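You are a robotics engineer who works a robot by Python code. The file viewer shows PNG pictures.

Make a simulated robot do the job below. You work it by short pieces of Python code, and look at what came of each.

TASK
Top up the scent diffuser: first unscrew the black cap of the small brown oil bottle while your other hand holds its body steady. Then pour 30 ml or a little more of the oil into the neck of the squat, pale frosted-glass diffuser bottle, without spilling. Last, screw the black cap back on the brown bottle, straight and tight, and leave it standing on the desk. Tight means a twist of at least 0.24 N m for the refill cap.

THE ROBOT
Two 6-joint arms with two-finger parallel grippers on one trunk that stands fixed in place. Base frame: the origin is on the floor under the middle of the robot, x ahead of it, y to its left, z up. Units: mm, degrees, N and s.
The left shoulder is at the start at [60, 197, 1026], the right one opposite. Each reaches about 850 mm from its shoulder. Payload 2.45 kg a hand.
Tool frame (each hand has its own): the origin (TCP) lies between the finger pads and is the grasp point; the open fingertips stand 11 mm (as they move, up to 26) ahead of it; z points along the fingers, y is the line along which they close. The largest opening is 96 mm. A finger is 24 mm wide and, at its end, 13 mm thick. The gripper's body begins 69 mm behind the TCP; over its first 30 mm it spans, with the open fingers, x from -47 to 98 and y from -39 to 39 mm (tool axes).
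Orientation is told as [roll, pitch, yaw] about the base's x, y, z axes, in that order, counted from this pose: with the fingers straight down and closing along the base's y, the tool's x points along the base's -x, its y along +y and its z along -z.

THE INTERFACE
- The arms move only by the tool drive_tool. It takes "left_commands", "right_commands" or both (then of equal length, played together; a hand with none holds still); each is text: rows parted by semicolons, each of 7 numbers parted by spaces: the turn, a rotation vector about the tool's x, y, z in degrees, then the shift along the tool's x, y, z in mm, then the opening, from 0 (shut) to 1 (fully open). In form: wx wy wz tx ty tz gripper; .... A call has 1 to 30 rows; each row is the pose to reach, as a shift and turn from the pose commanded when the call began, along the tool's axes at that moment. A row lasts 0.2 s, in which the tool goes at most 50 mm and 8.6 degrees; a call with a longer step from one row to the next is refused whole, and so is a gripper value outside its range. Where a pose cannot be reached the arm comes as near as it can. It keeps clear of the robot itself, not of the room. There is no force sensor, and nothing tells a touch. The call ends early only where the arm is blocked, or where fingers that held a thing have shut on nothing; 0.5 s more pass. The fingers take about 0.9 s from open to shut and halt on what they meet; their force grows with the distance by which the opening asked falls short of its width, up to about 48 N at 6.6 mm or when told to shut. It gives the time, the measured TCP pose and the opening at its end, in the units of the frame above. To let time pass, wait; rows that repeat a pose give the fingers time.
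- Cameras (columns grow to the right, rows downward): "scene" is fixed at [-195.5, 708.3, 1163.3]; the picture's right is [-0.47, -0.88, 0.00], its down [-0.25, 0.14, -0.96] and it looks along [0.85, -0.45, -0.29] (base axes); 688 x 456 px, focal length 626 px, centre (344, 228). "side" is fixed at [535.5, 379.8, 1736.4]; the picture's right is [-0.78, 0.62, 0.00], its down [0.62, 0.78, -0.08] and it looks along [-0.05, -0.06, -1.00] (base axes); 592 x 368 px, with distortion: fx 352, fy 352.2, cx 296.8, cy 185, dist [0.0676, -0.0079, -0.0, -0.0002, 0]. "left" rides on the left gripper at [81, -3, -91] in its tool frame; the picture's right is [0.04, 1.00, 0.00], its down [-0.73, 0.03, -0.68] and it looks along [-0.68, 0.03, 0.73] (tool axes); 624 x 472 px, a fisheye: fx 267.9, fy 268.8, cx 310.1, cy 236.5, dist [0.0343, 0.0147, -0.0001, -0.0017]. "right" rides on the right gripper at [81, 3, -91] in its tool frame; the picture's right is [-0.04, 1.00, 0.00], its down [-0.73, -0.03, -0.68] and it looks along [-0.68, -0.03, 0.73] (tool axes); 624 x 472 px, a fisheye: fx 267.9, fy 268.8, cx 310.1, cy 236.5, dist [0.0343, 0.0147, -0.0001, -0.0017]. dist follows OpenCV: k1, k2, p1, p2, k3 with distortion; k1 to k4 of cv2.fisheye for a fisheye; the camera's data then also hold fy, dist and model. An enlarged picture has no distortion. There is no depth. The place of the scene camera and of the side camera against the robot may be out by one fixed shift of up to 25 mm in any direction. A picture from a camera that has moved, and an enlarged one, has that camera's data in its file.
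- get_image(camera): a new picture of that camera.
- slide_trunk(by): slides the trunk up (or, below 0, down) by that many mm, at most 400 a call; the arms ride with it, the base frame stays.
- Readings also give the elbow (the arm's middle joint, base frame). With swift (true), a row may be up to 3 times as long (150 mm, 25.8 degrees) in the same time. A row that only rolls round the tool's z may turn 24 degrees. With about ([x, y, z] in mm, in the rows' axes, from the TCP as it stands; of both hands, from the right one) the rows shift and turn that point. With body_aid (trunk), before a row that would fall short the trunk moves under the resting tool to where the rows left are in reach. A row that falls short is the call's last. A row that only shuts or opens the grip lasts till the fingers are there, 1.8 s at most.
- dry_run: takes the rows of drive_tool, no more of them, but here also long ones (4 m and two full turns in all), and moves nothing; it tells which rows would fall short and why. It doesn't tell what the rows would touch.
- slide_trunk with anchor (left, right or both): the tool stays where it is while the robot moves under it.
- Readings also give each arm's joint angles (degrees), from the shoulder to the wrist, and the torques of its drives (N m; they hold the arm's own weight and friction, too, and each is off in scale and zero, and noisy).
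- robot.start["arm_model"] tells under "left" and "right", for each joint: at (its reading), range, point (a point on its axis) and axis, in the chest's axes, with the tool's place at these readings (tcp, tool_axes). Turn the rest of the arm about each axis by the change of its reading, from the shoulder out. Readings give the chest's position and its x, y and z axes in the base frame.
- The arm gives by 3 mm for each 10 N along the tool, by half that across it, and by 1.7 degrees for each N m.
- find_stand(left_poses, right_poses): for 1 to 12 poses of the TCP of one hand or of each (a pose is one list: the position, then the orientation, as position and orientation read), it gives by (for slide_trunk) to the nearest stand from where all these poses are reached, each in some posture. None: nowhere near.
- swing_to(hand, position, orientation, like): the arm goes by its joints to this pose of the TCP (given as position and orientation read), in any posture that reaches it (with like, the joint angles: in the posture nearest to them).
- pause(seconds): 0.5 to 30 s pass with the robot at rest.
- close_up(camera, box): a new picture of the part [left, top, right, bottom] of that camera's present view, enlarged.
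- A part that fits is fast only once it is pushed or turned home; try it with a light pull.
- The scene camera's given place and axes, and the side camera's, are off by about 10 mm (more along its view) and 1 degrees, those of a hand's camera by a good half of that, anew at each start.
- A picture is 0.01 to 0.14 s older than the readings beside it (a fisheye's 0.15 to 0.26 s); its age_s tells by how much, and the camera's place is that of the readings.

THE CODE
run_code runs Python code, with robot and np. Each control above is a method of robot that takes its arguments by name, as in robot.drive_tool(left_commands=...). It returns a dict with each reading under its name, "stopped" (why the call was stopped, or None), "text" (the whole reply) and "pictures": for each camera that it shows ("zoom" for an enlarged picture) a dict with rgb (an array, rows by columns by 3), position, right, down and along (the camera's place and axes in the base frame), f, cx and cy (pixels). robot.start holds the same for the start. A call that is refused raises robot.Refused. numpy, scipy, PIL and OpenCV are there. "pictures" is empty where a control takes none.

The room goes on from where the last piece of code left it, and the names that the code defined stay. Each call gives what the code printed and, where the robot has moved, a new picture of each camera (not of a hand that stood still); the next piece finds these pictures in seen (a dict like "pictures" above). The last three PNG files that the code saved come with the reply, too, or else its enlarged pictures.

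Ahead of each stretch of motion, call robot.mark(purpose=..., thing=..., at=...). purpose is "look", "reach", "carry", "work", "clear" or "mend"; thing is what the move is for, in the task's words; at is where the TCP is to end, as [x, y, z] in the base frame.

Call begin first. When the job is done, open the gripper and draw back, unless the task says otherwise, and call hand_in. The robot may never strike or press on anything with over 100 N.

Request:
begin()

```text
The code runs in /workdir/runs/start0.
t: 0.0
left_position: [376.3, 441.5, 1063.7]
left_orientation: [0.1, -0.2, -0.1]
left_gripper_width: 95.9
left_joint angles: [23.9, 3.8, 0.0, 94.0, -18.9, 74.6, -20.1]
left_joint torques: [-2.94, -7.91, 0.16, -7.3, -0.09, 0.11, 0.0]
left_elbow: [112.9, 333.1, 1329.4]
right_position: [438.4, 11.8, 1060.3]
right_orientation: [-0.1, 0.0, 0.0]
right_gripper_width: 96.1
right_joint angles: [-36.9, 31.0, 0.0, 86.2, -16.4, 75.8, 42.8]
right_joint torques: [-3.25, -12.06, -0.57, -5.7, 0.08, -0.18, 0.02]
right_elbow: [221.4, -175.2, 1317.7]
trunk travel left (down, up): [-501.0, 89.0]
chest position: [1.0, -0.3, 1023.8]
chest axes: [[1.0, 0.0, -0.0005], [0.0, 1.0, 0.0], [0.0005, 0.0, 1.0]]
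at 0 s; pictures: scene, right, left, side
```

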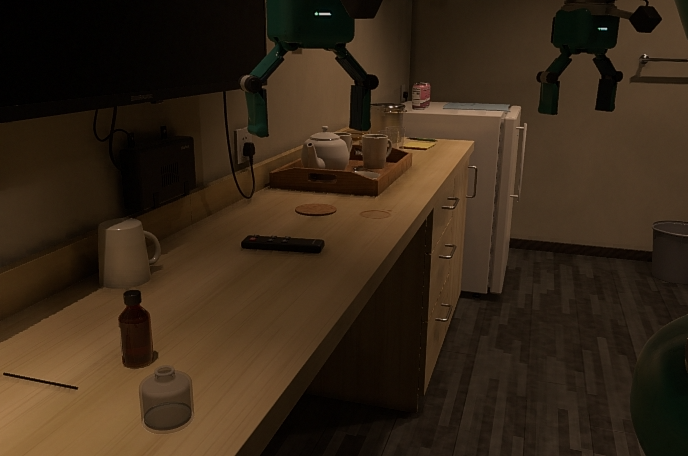

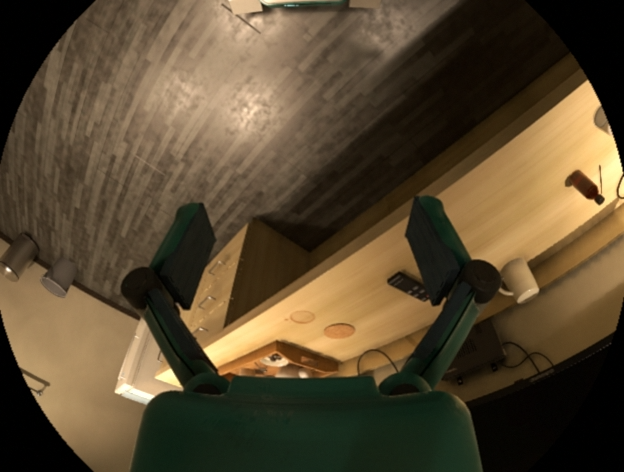

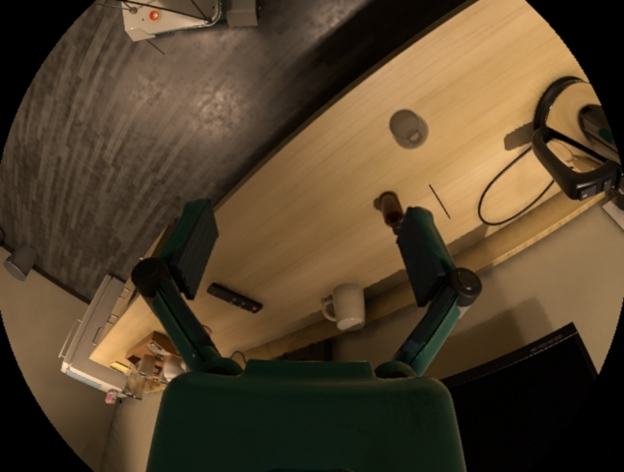

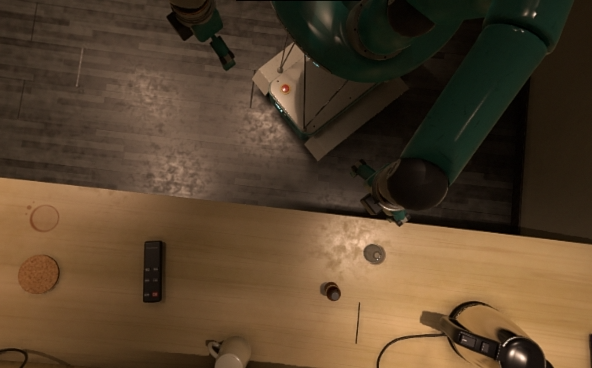

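```python
import json
s=robot.start
print({k:v for k,v in s.items() if k not in('pictures','text')})
for k,p in s['pictures'].items(): print(k,{a:b for a,b in p.items() if a!='rgb'})
a=robot.close_up(camera='scene',box=[90,275,240,445])
b=robot.close_up(camera='side',box=[300,230,410,315])
c=robot.close_up(camera='left',box=[350,90,470,240])
for z in (a,b,c): print({k:v for k,v in z['pictures']['zoom'].items() if k!='rgb'}, z['pictures']['zoom']['rgb'].shape)
```

```text
{'stopped': None, 't': 0.0, 'left_position': [376.3, 441.5, 1063.7], 'left_orientation': [0.1, -0.2, -0.1], 'left_gripper_width': 95.9, 'left_joint angles': [23.9, 3.8, 0.0, 94.0, -18.9, 74.6, -20.1], 'left_joint torques': [-2.94, -7.91, 0.16, -7.3, -0.09, 0.11, 0.0], 'left_elbow': [112.9, 333.1, 1329.4], 'right_position': [438.4, 11.8, 1060.3], 'right_orientation': [-0.1, 0.0, 0.0], 'right_gripper_width': 96.1, 'right_joint angles': [-36.9, 31.0, 0.0, 86.2, -16.4, 75.8, 42.8], 'right_joint torques': [-3.25, -12.06, -0.57, -5.7, 0.08, -0.18, 0.02], 'right_elbow': [221.4, -175.2, 1317.7], 'trunk travel left (down, up)': [-501.0, 89.0], 'chest position': [1.0, -0.3, 1023.8], 'chest axes': [[1.0, 0.0, -0.0005], [0.0, 1.0, 0.0], [0.0005, 0.0, 1.0]], 'arm_model': {'left': {'at': [23.92, 3.75, 0.0, 93.98, -18.91, 74.56, -20.1], 'range': [[-129.0, 129.0], [-84.0, 118.0], [0.0, 0.0], [2.0, 147.0], [-164.0, 164.0], [-115.0, 115.0], [-172.0, 172.0]], 'point': [[59.6, 142.9, -147.0], [59.5, 197.2, 1.5], [65.5, 234.0, 94.8], [111.8, 332.7, 305.2], [198.8, 376.8, 313.5], [374.5, 441.1, 262.4], [374.7, 441.1, 192.4]], 'axis': [[-0.0004, 0.3429, 0.9394], [-0.4053, 0.8587, -0.3136], [0.0, 0.0, 0.0], [-0.4053, 0.8587, -0.3136], [-0.9059, -0.3312, 0.2638], [-0.3436, 0.9391, -0.001], [-0.0028, 0.0, 1.0]], 'slides': [False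, False, False, False, False, False, False], 'tcp': [375.1, 441.1, 40.8], 'tool_axes': [[-1.0, 0.0, -0.0028], [0.0, 1.0, 0.0], [0.0028, 0.0, -1.0]]}, 'right': {'at': [-36.89, 31.01, 0.0, 86.18, -16.43, 75.76, 42.77], 'range': [[-129.0, 129.0], [-84.0, 118.0], [0.0, 0.0], [2.0, 147.0], [-164.0, 164.0], [-115.0, 115.0], [-172.0, 172.0]], 'point': [[59.6, -143.0, -147.0], [59.5, -197.2, 1.5], [100.8, -197.6, 93.0], [221.6, -175.0, 295.7], [299.5, -116.6, 306.3], [437.5, 11.1, 258.7], [437.6, 11.1, 188.7]], 'axis': [[0.0004, 0.3429, -0.9394], [-0.6005, 0.7513, 0.274], [0.0, 0.0, 0.0], [-0.6005, 0.7513, 0.274], [0.7116, 0.6583, -0.2457], [-0.6792, 0.734, -0.0003], [0.0005, 0.0001, -1.0]], 'slides': [False, False, False, False, False, False, False], 'tcp': [437.6, 11.1, 37.1], 'tool_axes': [[-1.0, -0.0002, -0.0005], [-0.0002, 1.0, 0.0001], [0.0005, 0.0001, -1.0]]}}}
scene {'position': array([-195.5,  708.3, 1163.3]), 'right': array([-0.4692, -0.8831,  0.    ]), 'down': array([-0.2544,  0.1352, -0.9576]), 'along': array([ 0.8457, -0.4493, -0.2881]), 'f': 626.4, 'cx': 344.0, 'cy': 228.0, 'age_s': 0.039}
right {'position': array([ 357.3,   13.5, 1148.8]), 'right': array([ 0.039 ,  0.9992, -0.0021]), 'down': array([ 0.7345, -0.0273,  0.6781]), 'along': array([ 0.6775, -0.028 , -0.735 ]), 'f': 267.9, 'cx': 310.1, 'cy': 236.5, 'fy': 268.8, 'dist': array([ 0.0343,  0.0147, -0.0001, -0.0017]), 'model': 'fisheye', 'age_s': 0.217}
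left {'position': array([ 293.7,  437.6, 1155.3]), 'right': array([-4.130e-02,  9.991e-01,  4.000e-04]), 'down': array([0.7319, 0.0301, 0.6807]), 'along': array([ 0.6802,  0.0284, -0.7325]), 'f': 267.9, 'cx': 310.1, 'cy': 236.5, 'fy': 268.8, 'dist': array([ 0.0343,  0.0147, -0.0001, -0.0017]), 'model': 'fisheye', 'age_s': 0.216}
side {'position': array([ 535.5,  379.8, 1736.4]), 'right': array([-0.7833,  0.6216,  0.    ]), 'down': array([ 0.6196,  0.7809, -0.0793]), 'along': array([-0.0493, -0.0622, -0.9968]), 'f': 352.0, 'cx': 296.8, 'cy': 185.0, 'fy': 352.2, 'dist': array([ 0.0676, -0.0079, -0.    , -0.0002,  0.    ]), 'model': 'radial', 'age_s': 0.028}
{'position': array([-195.5,  708.3, 1163.3]), 'right': array([-0.4692, -0.8831,  0.    ]), 'down': array([-0.2544,  0.1352, -0.9576]), 'along': array([ 0.8457, -0.4493, -0.2881]), 'f': 1680.3, 'cx': 824.1, 'cy': -126.1, 'age_s': 0.039} (456, 688, 3)
{'position': array([ 535.5,  379.8, 1736.4]), 'right': array([-0.7833,  0.6216,  0.    ]), 'down': array([ 0.6196,  0.7809, -0.0793]), 'along': array([-0.0493, -0.0622, -0.9968]), 'f': 1561.4, 'cx': 39.6, 'cy': -198.1, 'age_s': 0.028} (373, 592, 3)
{'position': array([ 293.7,  437.6, 1155.3]), 'right': array([-4.130e-02,  9.991e-01,  4.000e-04]), 'down': array([0.7319, 0.0301, 0.6807]), 'along': array([ 0.6802,  0.0284, -0.7325]), 'f': 902.4, 'cx': -90.1, 'cy': 610.6, 'age_s': 0.216} (624, 624, 3)
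at 0 s; pictures: 002_zoom.png, 003_zoom.png, 004_zoom.png
```

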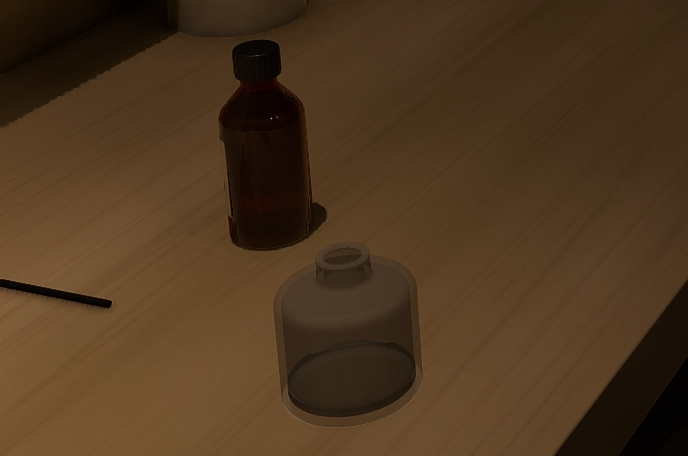

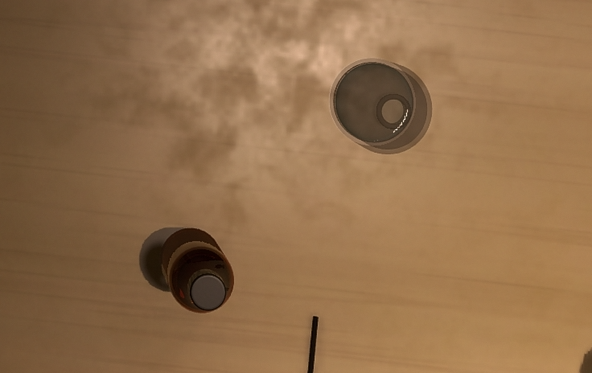

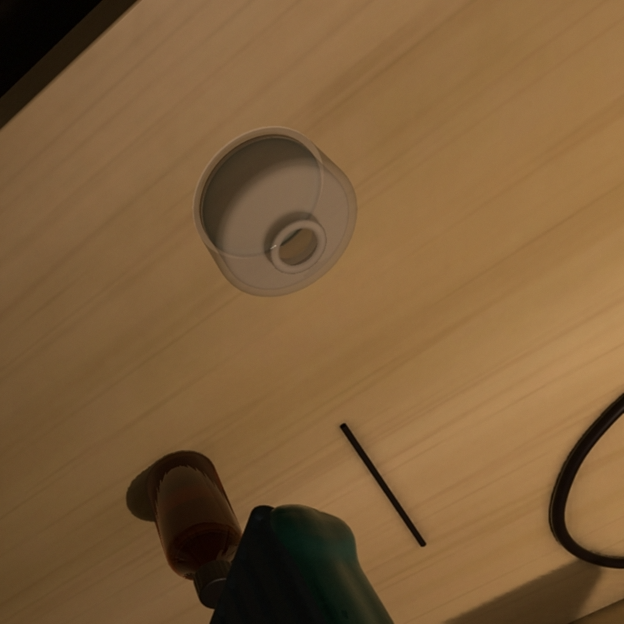

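```python
import cv2
from PIL import Image
from scipy.spatial.transform import Rotation as Rot
np.set_printoptions(precision=2,suppress=True,linewidth=160)
def ray(p,u,v):
    f=p['f'];fy=p.get('fy',f)
    K=np.array([[f,0,p['cx']],[0,fy,p['cy']],[0,0,1.]])
    pt=np.array([[[u,v]]],float)
    m=p.get('model')
    if m=='fisheye': x,y=cv2.fisheye.undistortPoints(pt,K,np.array(p['dist'],float))[0,0]
    elif m=='radial': x,y=cv2.undistortPoints(pt,K,np.array(p['dist'],float))[0,0]
    else: x,y=(u-p['cx'])/f,(v-p['cy'])/fy
    d=x*np.array(p['right'])+y*np.array(p['down'])+np.array(p['along'])
    return np.array(p['position'],float),d/np.linalg.norm(d)
def proj(p,X):
    X=np.atleast_2d(np.array(X,float))-p['position']
    c=np.stack([X@p['right'],X@p['down'],X@p['along']],1)
    f=p['f'];fy=p.get('fy',f)
    K=np.array([[f,0,p['cx']],[0,fy,p['cy']],[0,0,1.]])
    m=p.get('model')
    if m=='fisheye':
        r=np.hypot(c[:,0],c[:,1]);th=np.arctan2(r,c[:,2]);k=p['dist']
        td=th*(1+k[0]*th**2+k[1]*th**4+k[2]*th**6+k[3]*th**8)
        return np.stack([f*td*c[:,0]/r+p['cx'],fy*td*c[:,1]/r+p['cy']],1)
    if m=='radial': return cv2.projectPoints(c,np.zeros(3),np.zeros(3),K,np.array(p['dist'],float))[0][:,0]
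    return np.stack([f*c[:,0]/c[:,2]+p['cx'],fy*c[:,1]/c[:,2]+p['cy']],1)
def tri(*obs):
    A=np.zeros((3,3));b=np.zeros(3);R=[ray(*o) for o in obs]
    for o,d in R:
        M=np.eye(3)-np.outer(d,d);A+=M;b+=M@o
    X=np.linalg.solve(A,b)
    return X,[round(float(np.linalg.norm(np.cross(X-o,d))),1) for o,d in R]
def onz(p,u,v,z):
    o,d=ray(p,u,v);return o+d*(z-o[2])/d[2]
def save(img,name,gain=1.0,scale=1,gamma=1.0):
    im=np.clip((img.astype(float)/255*gain),0,1)**gamma*255
    im=Image.fromarray(im.astype(np.uint8))
    if scale!=1: im=im.resize((int(im.width*scale),int(im.height*scale)),Image.BICUBIC)
    im.save(name)
A,B,C=[z['pictures']['zoom'] for z in (a,b,c)]
P0=s['pictures']
print('diff neck',tri((A,343,255),(B,393,111),(C,298,246)))
print('diff neck',tri((A,343,255),(B,393,111)),tri((A,343,255),(C,298,246)))
print('cap top',tri((A,256,47),(B,207.5,292)))
print('reed end',tri((A,111,303),(B,315,317),(C,343,425)),tri((A,111,303),(C,343,425)),tri((A,111,303),(B,315,317)))
save(P0['scene']['rgb'],'a.png',1.5,2,0.7)
save(P0['side']['rgb'],'b.png',1.2,2,0.7)
save(P0['left']['rgb'],'c.png',1.1,2,0.8)
```

```text
diff neck (array([432.25, 593.18, 811.73]), [6.9, 8.3, 12.7])
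diff neck (array([441.07, 592.98, 814.26]), [0.9, 0.9]) (array([419.15, 592.04, 821.7 ]), [6.8, 6.8])
cap top (array([588.56, 597.24, 852.8 ]), [1.4, 1.4])
reed end (array([545.  , 675.25, 751.13]), [8.9, 7.0, 13.1]) (array([529.57, 672.62, 762.26]), [8.5, 8.5]) (array([552.3 , 675.12, 755.71]), [2.8, 2.8])
at 0 s; pictures: a.png, b.png, c.png
```

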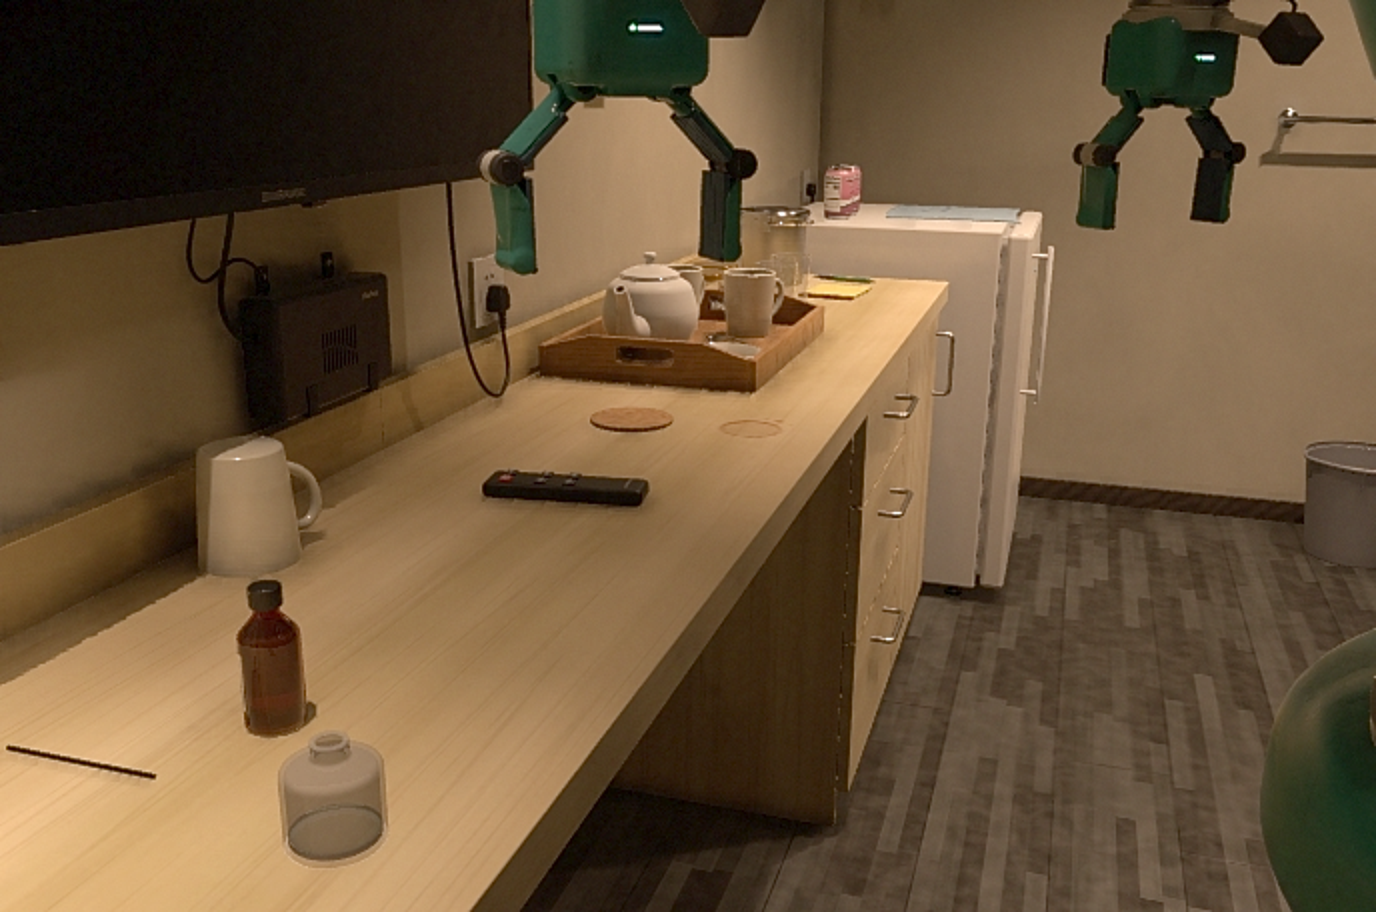

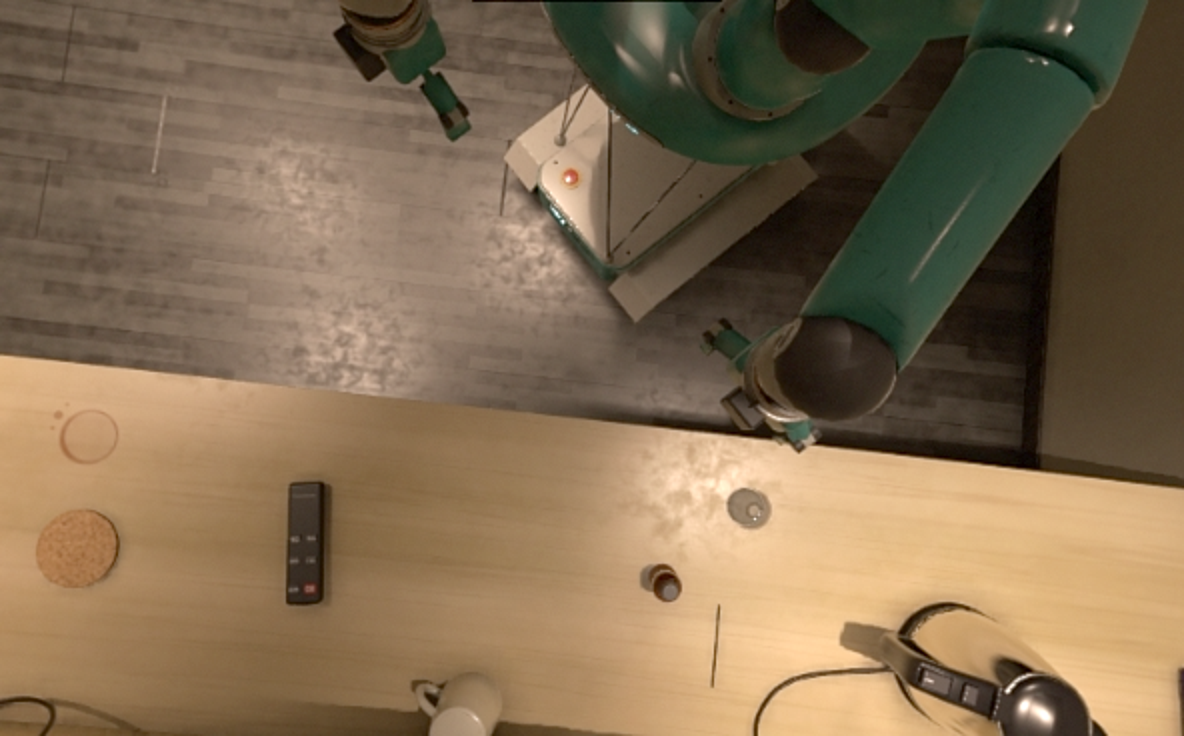

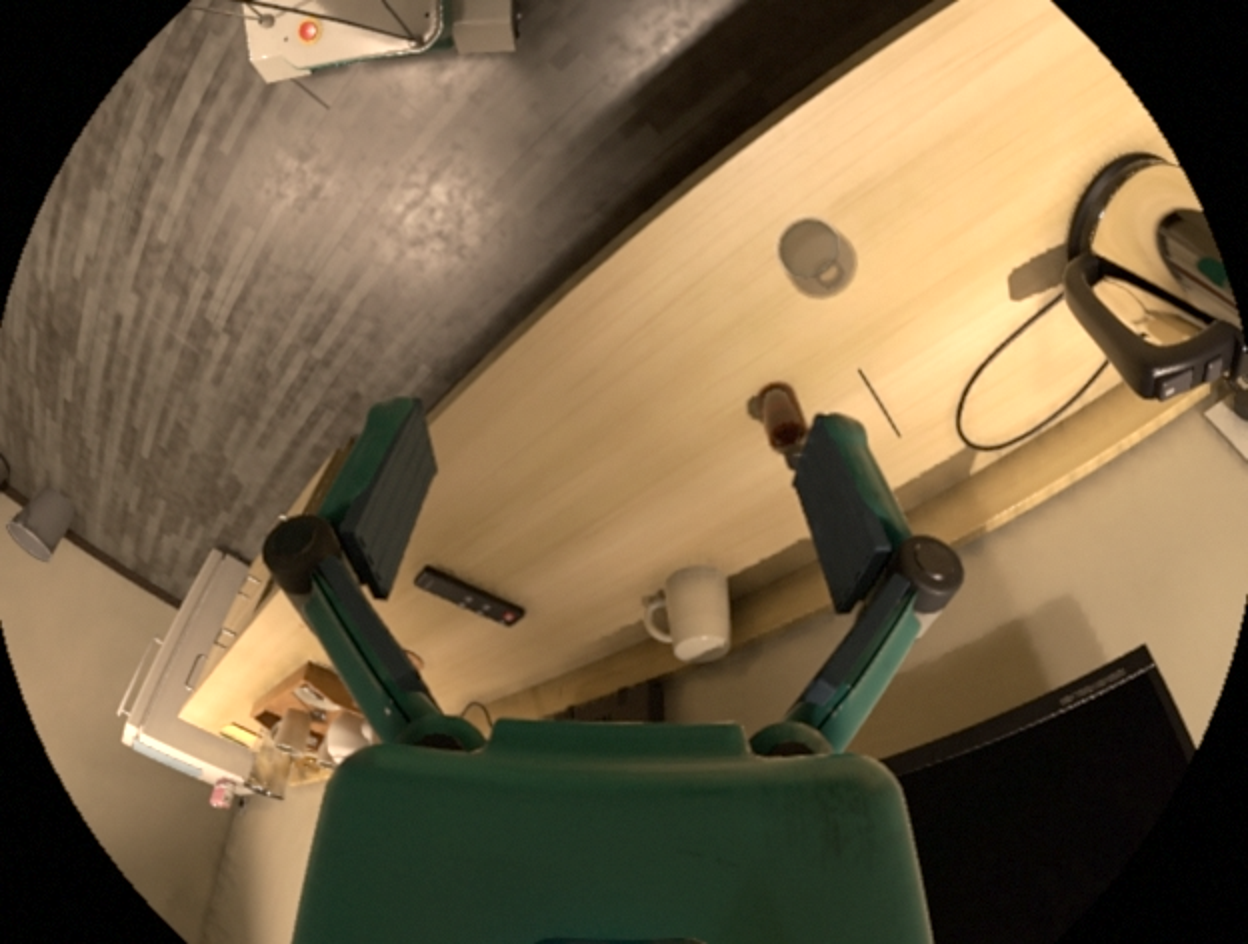

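```python
def zoom(cam,box,name=None,gain=1.4,gamma=0.7,scale=1.5):
    z=robot.close_up(camera=cam,box=[int(round(x)) for x in box])['pictures']['zoom']
    if name: save(z['rgb'],name,gain,scale,gamma)
    return z
Z1=zoom('scene',[205,0,415,145],'a.png',2,0.6,2)
Z2=zoom('scene',[505,0,685,120],'b.png',2,0.6,2)
Z3=zoom('side',[335,150,455,230],'c.png',1.5,0.6,2)
```

```text
at 0 s; pictures: a.png, b.png, c.png
```

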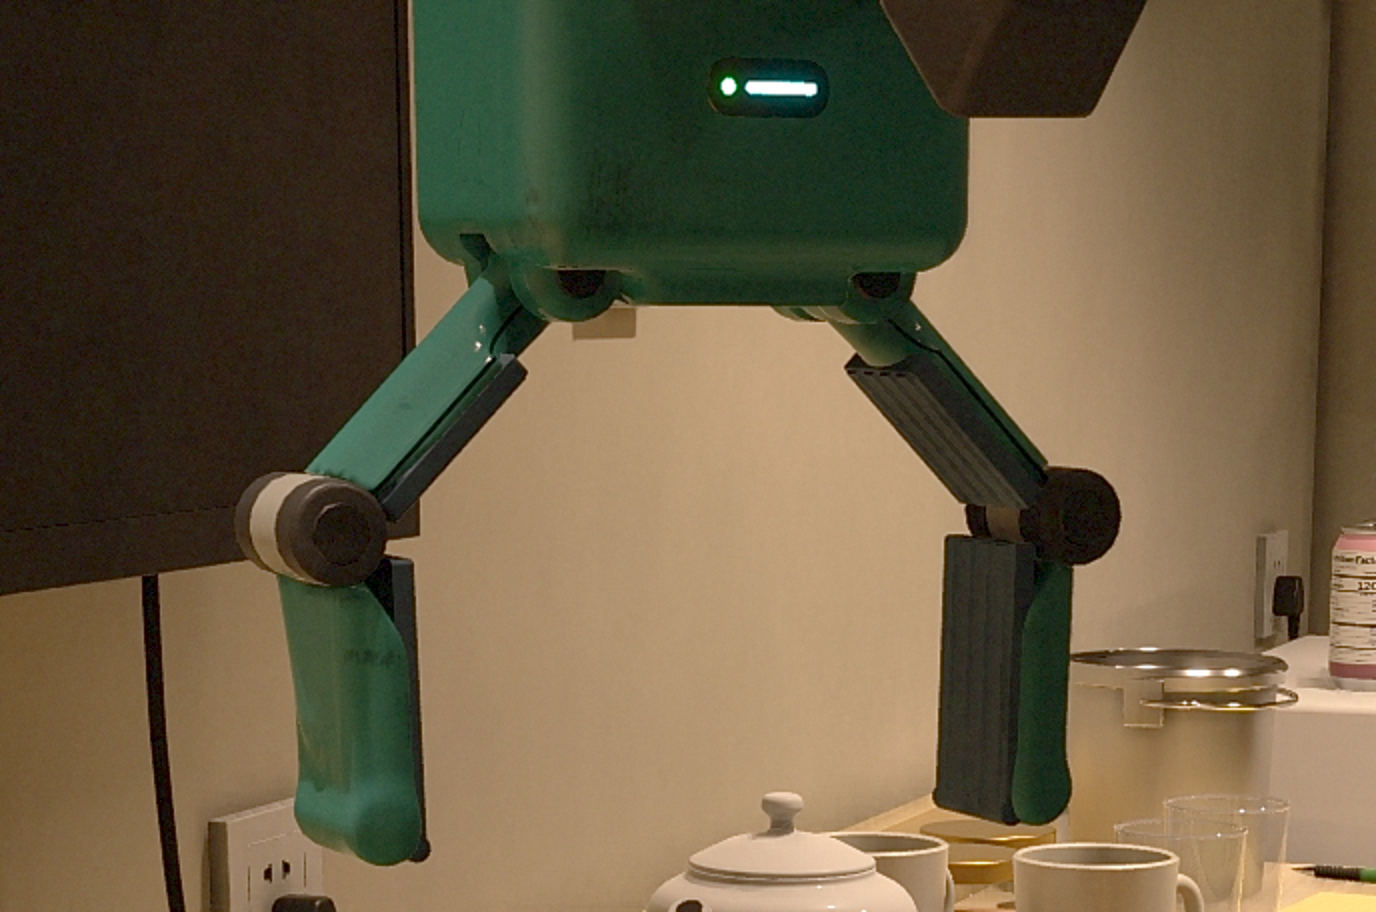

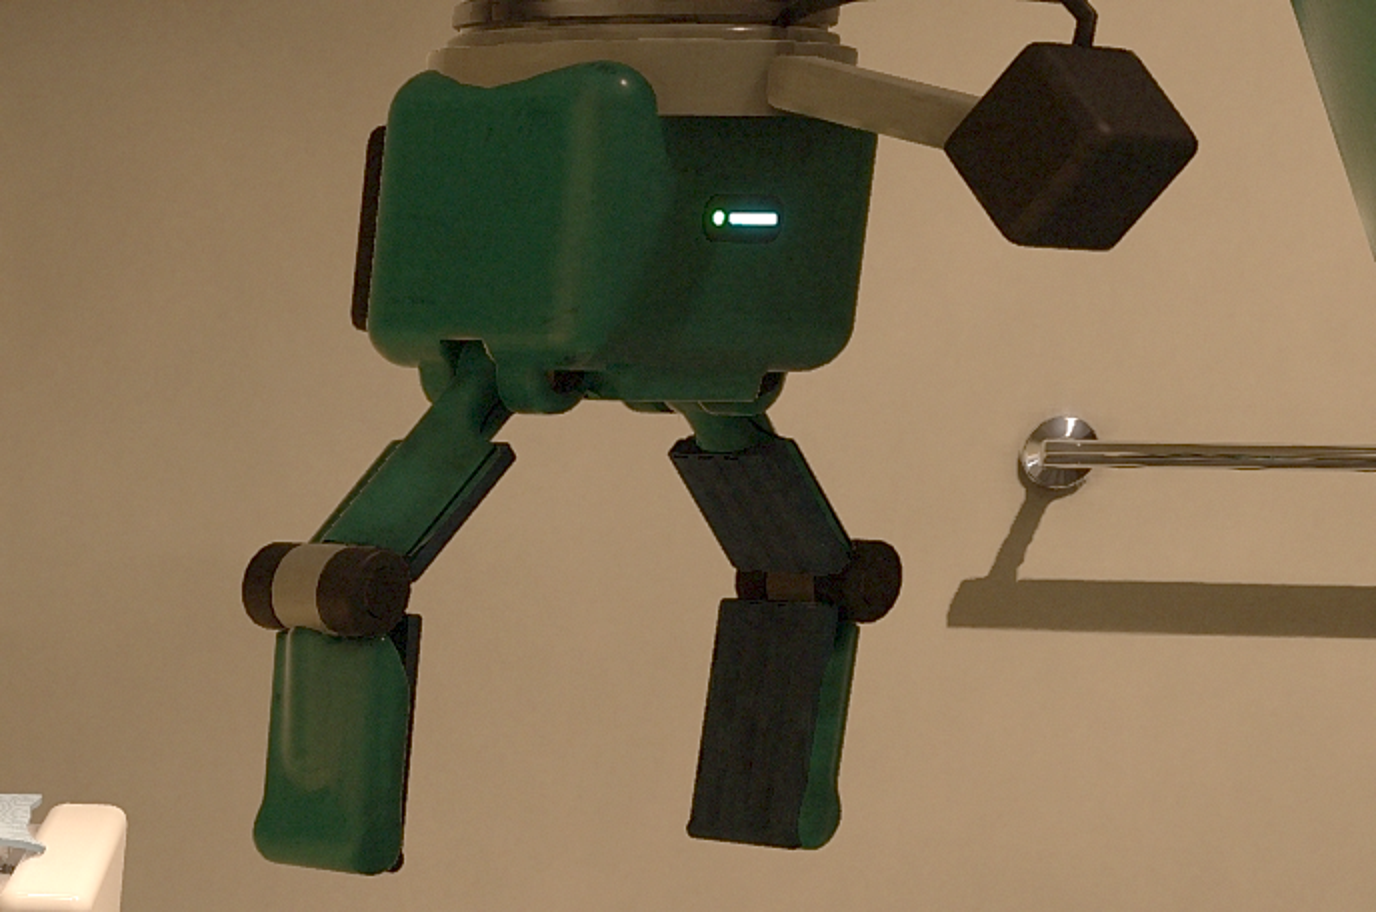

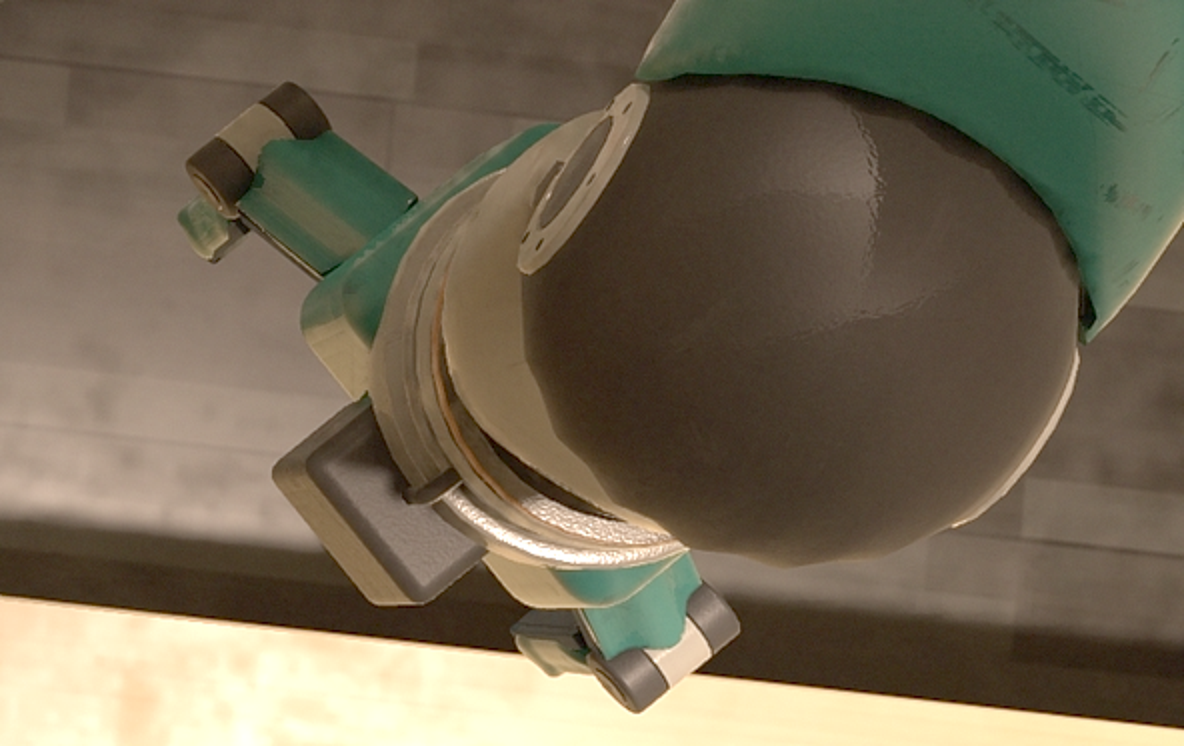

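```python
Z4=zoom('side',[150,0,270,80],'a.png',1.5,0.6,2)
Z5=zoom('left',[110,185,240,315],'b.png',2,0.6,1.5)
Z6=zoom('left',[370,190,500,320],'c.png',2,0.6,1.5)
```

```text
at 0 s; pictures: a.png, b.png, c.png
```

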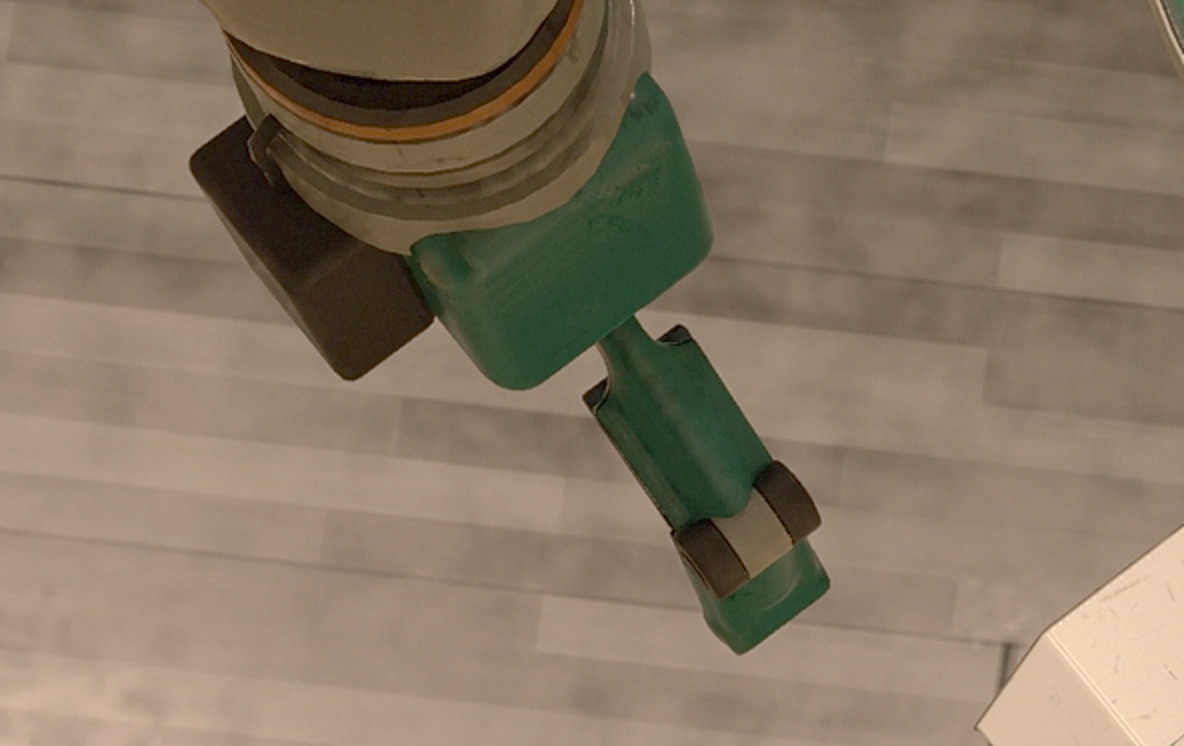

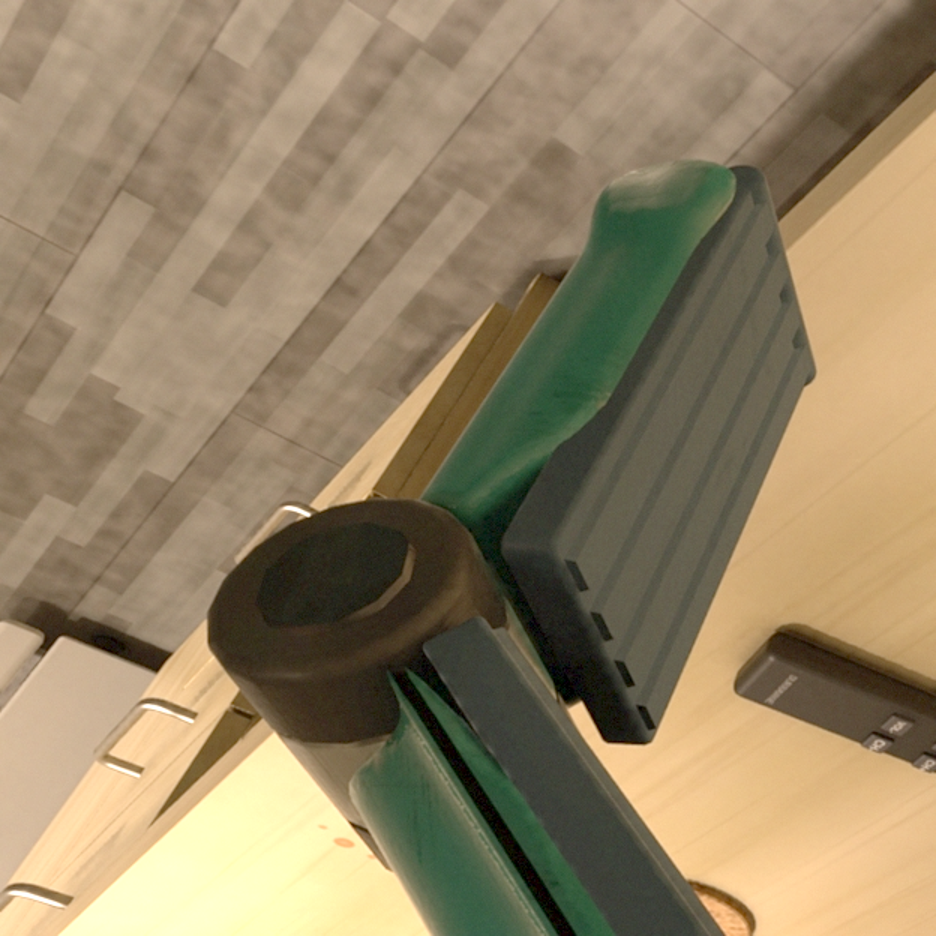

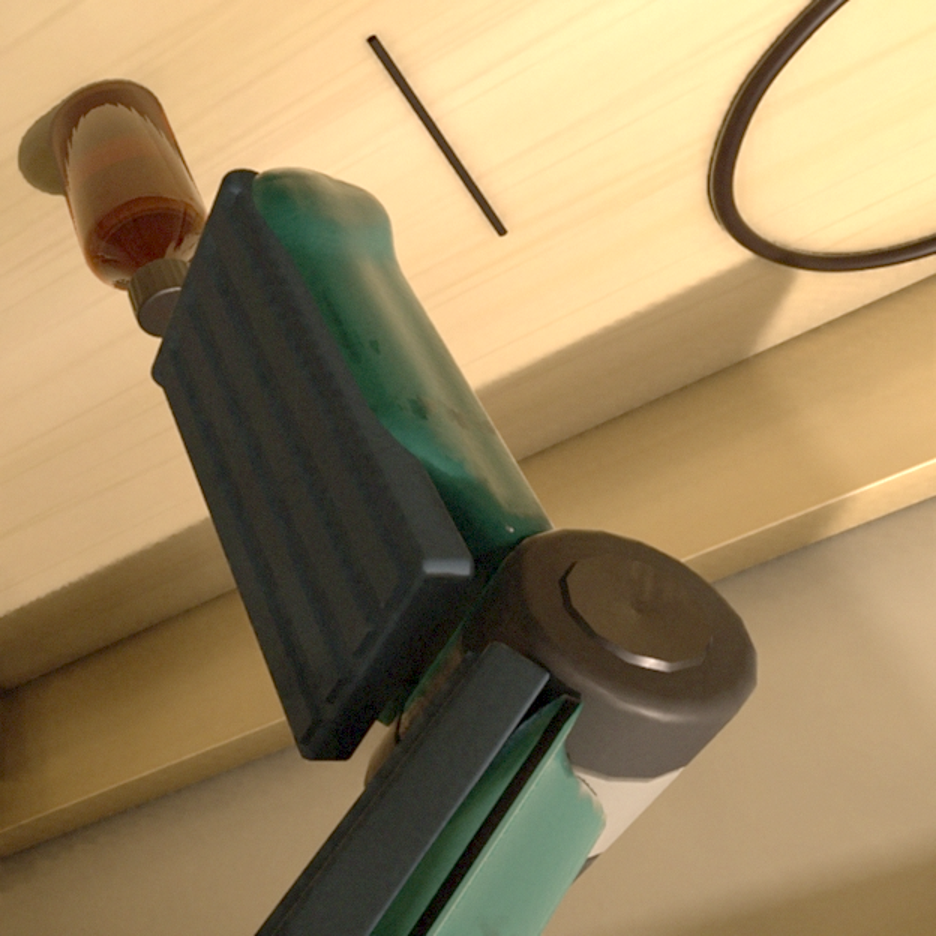

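```python
Z7=zoom('right',[105,190,235,320],'a.png',2,0.6,1.5)
Z8=zoom('right',[385,185,515,315],'b.png',2,0.6,1.5)
Z9=zoom('right',[545,140,624,220],'c.png',1.2,0.7,1.5)
```

```text
at 0 s; pictures: a.png, b.png, c.png
```

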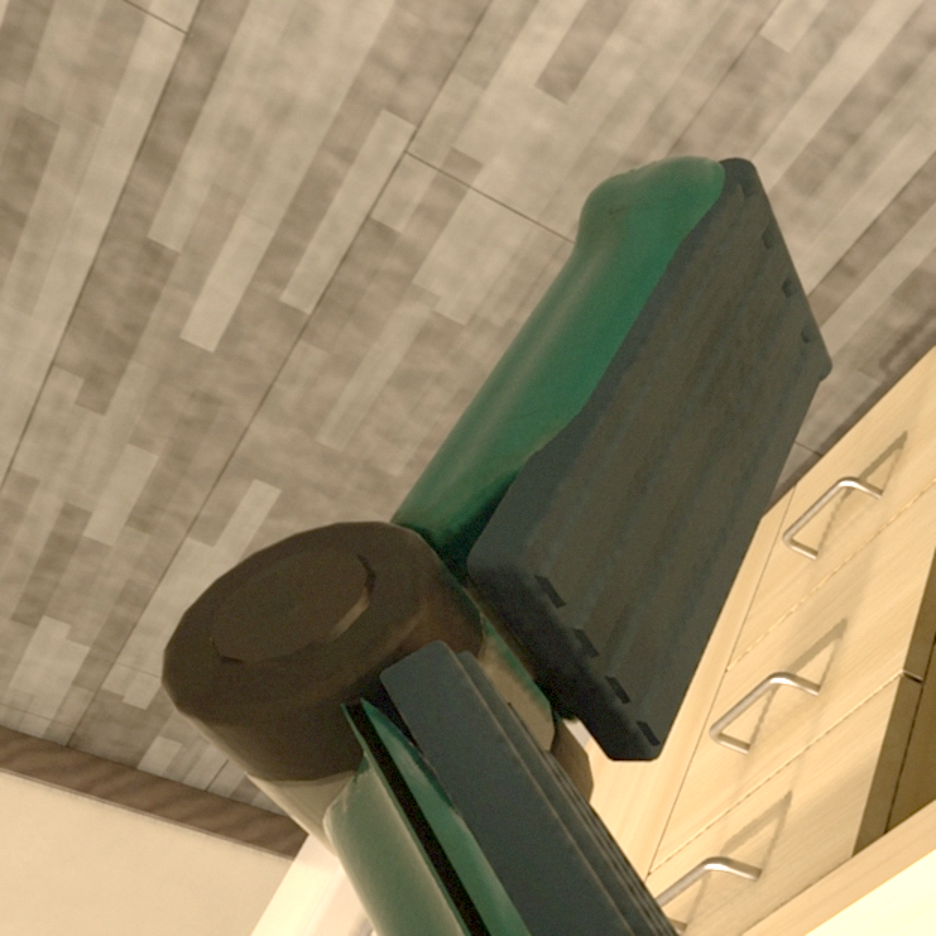

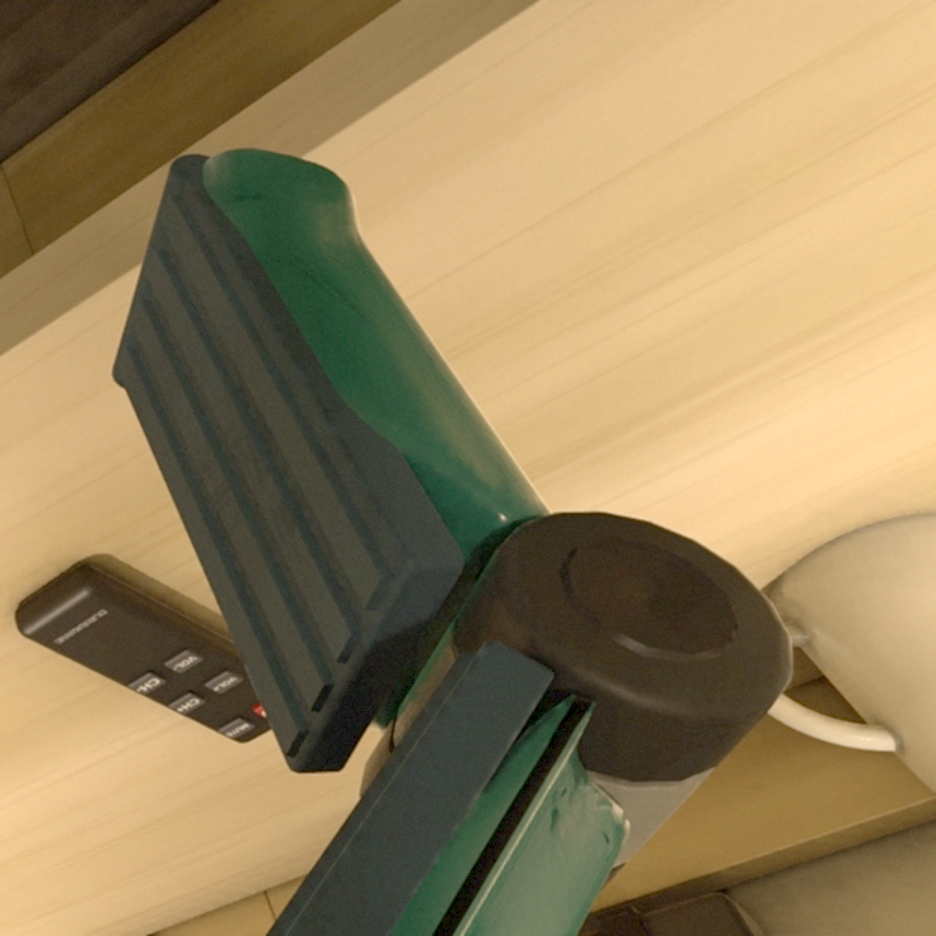

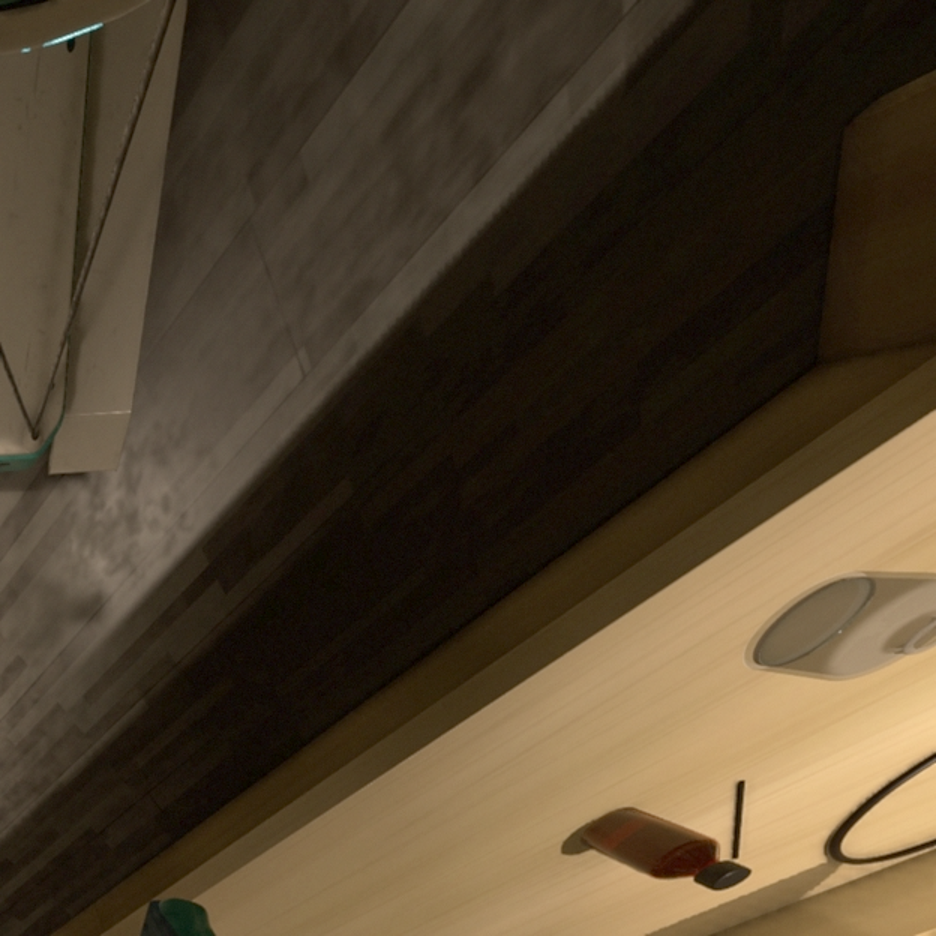

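```python
Z10=zoom('scene',[230,170,410,290],'a.png',1.4,0.7,2)
Z11=zoom('side',[5,195,185,310],'b.png',1.2,0.7,2)
Z12=zoom('right',[275,225,445,395],'c.png',1.2,0.7,1.5)
```

```text
at 0 s; pictures: a.png, b.png, c.png
```

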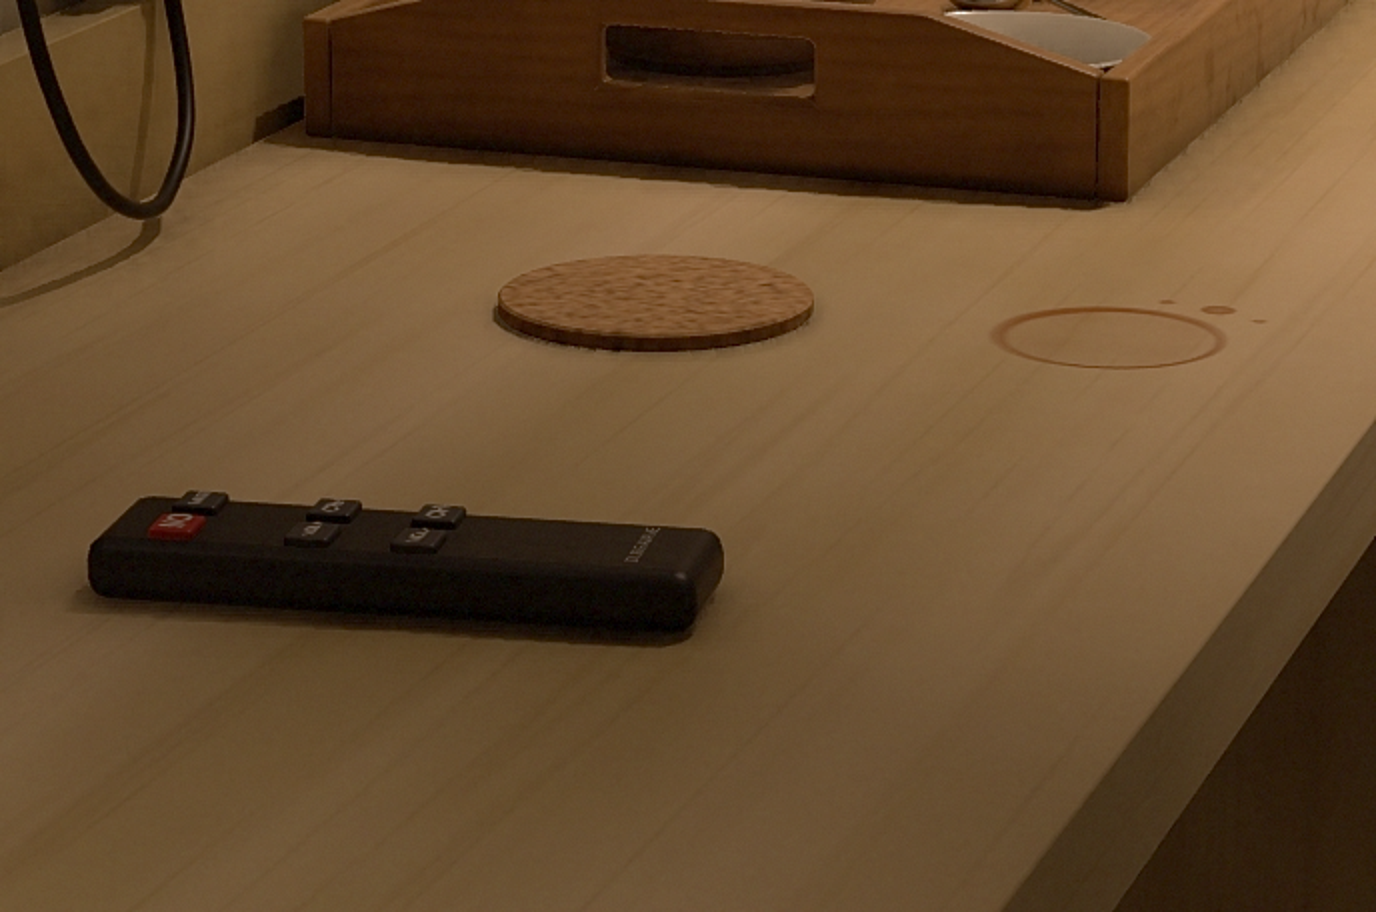

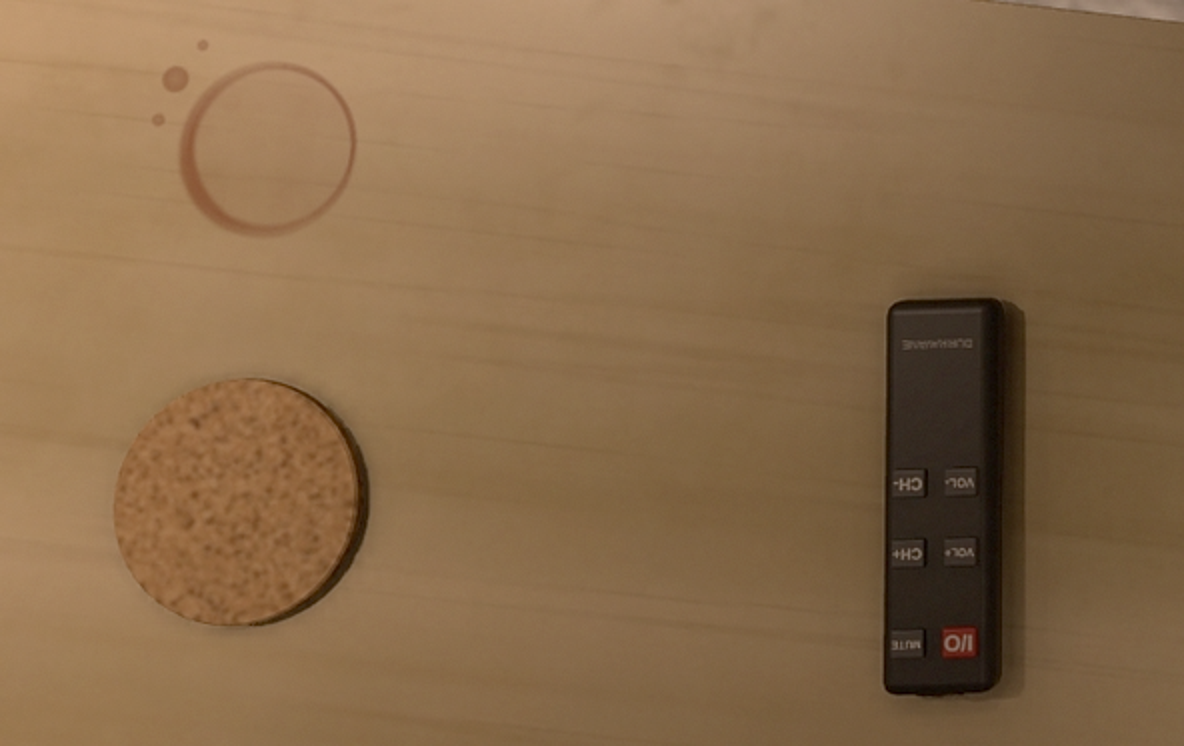

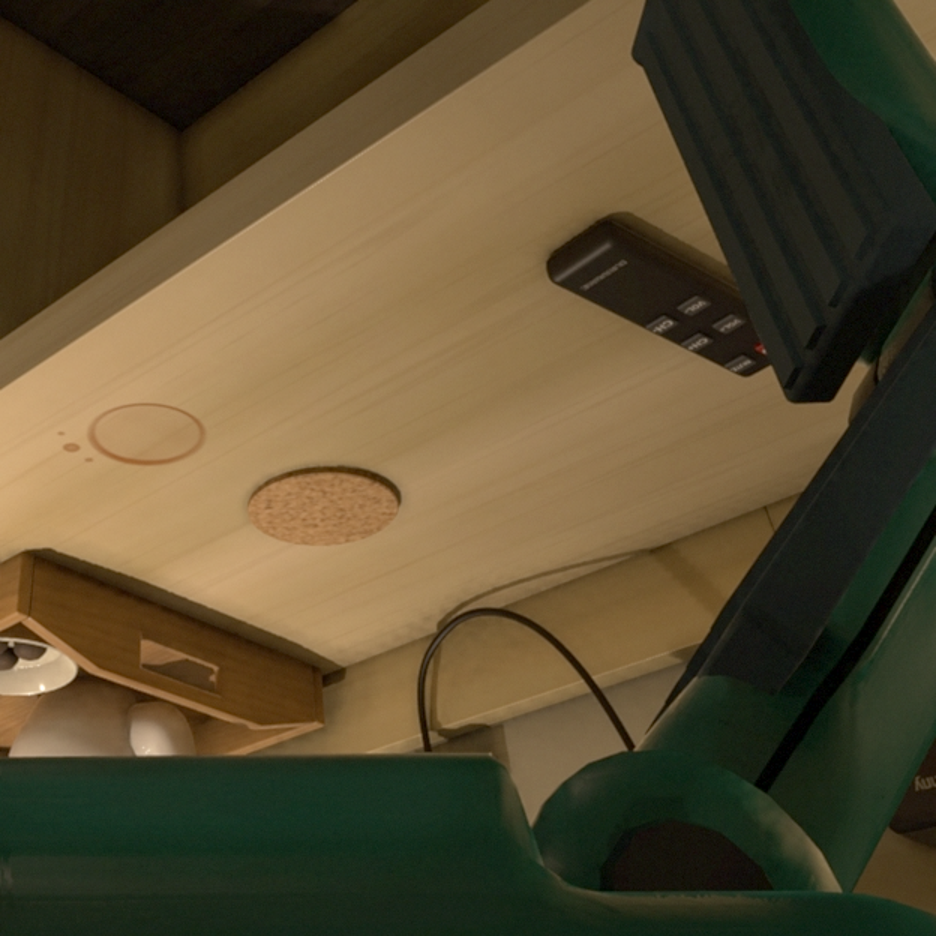

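```python
Z13=zoom('left',[190,255,280,345],'a.png',1.4,0.7,1.5)
Z14=zoom('side',[270,235,450,350],'b.png',1.2,0.7,2)
Z15=zoom('scene',[0,280,170,395],'c.png',1.6,0.7,2)
```

```text
at 0 s; pictures: a.png, b.png, c.png
```

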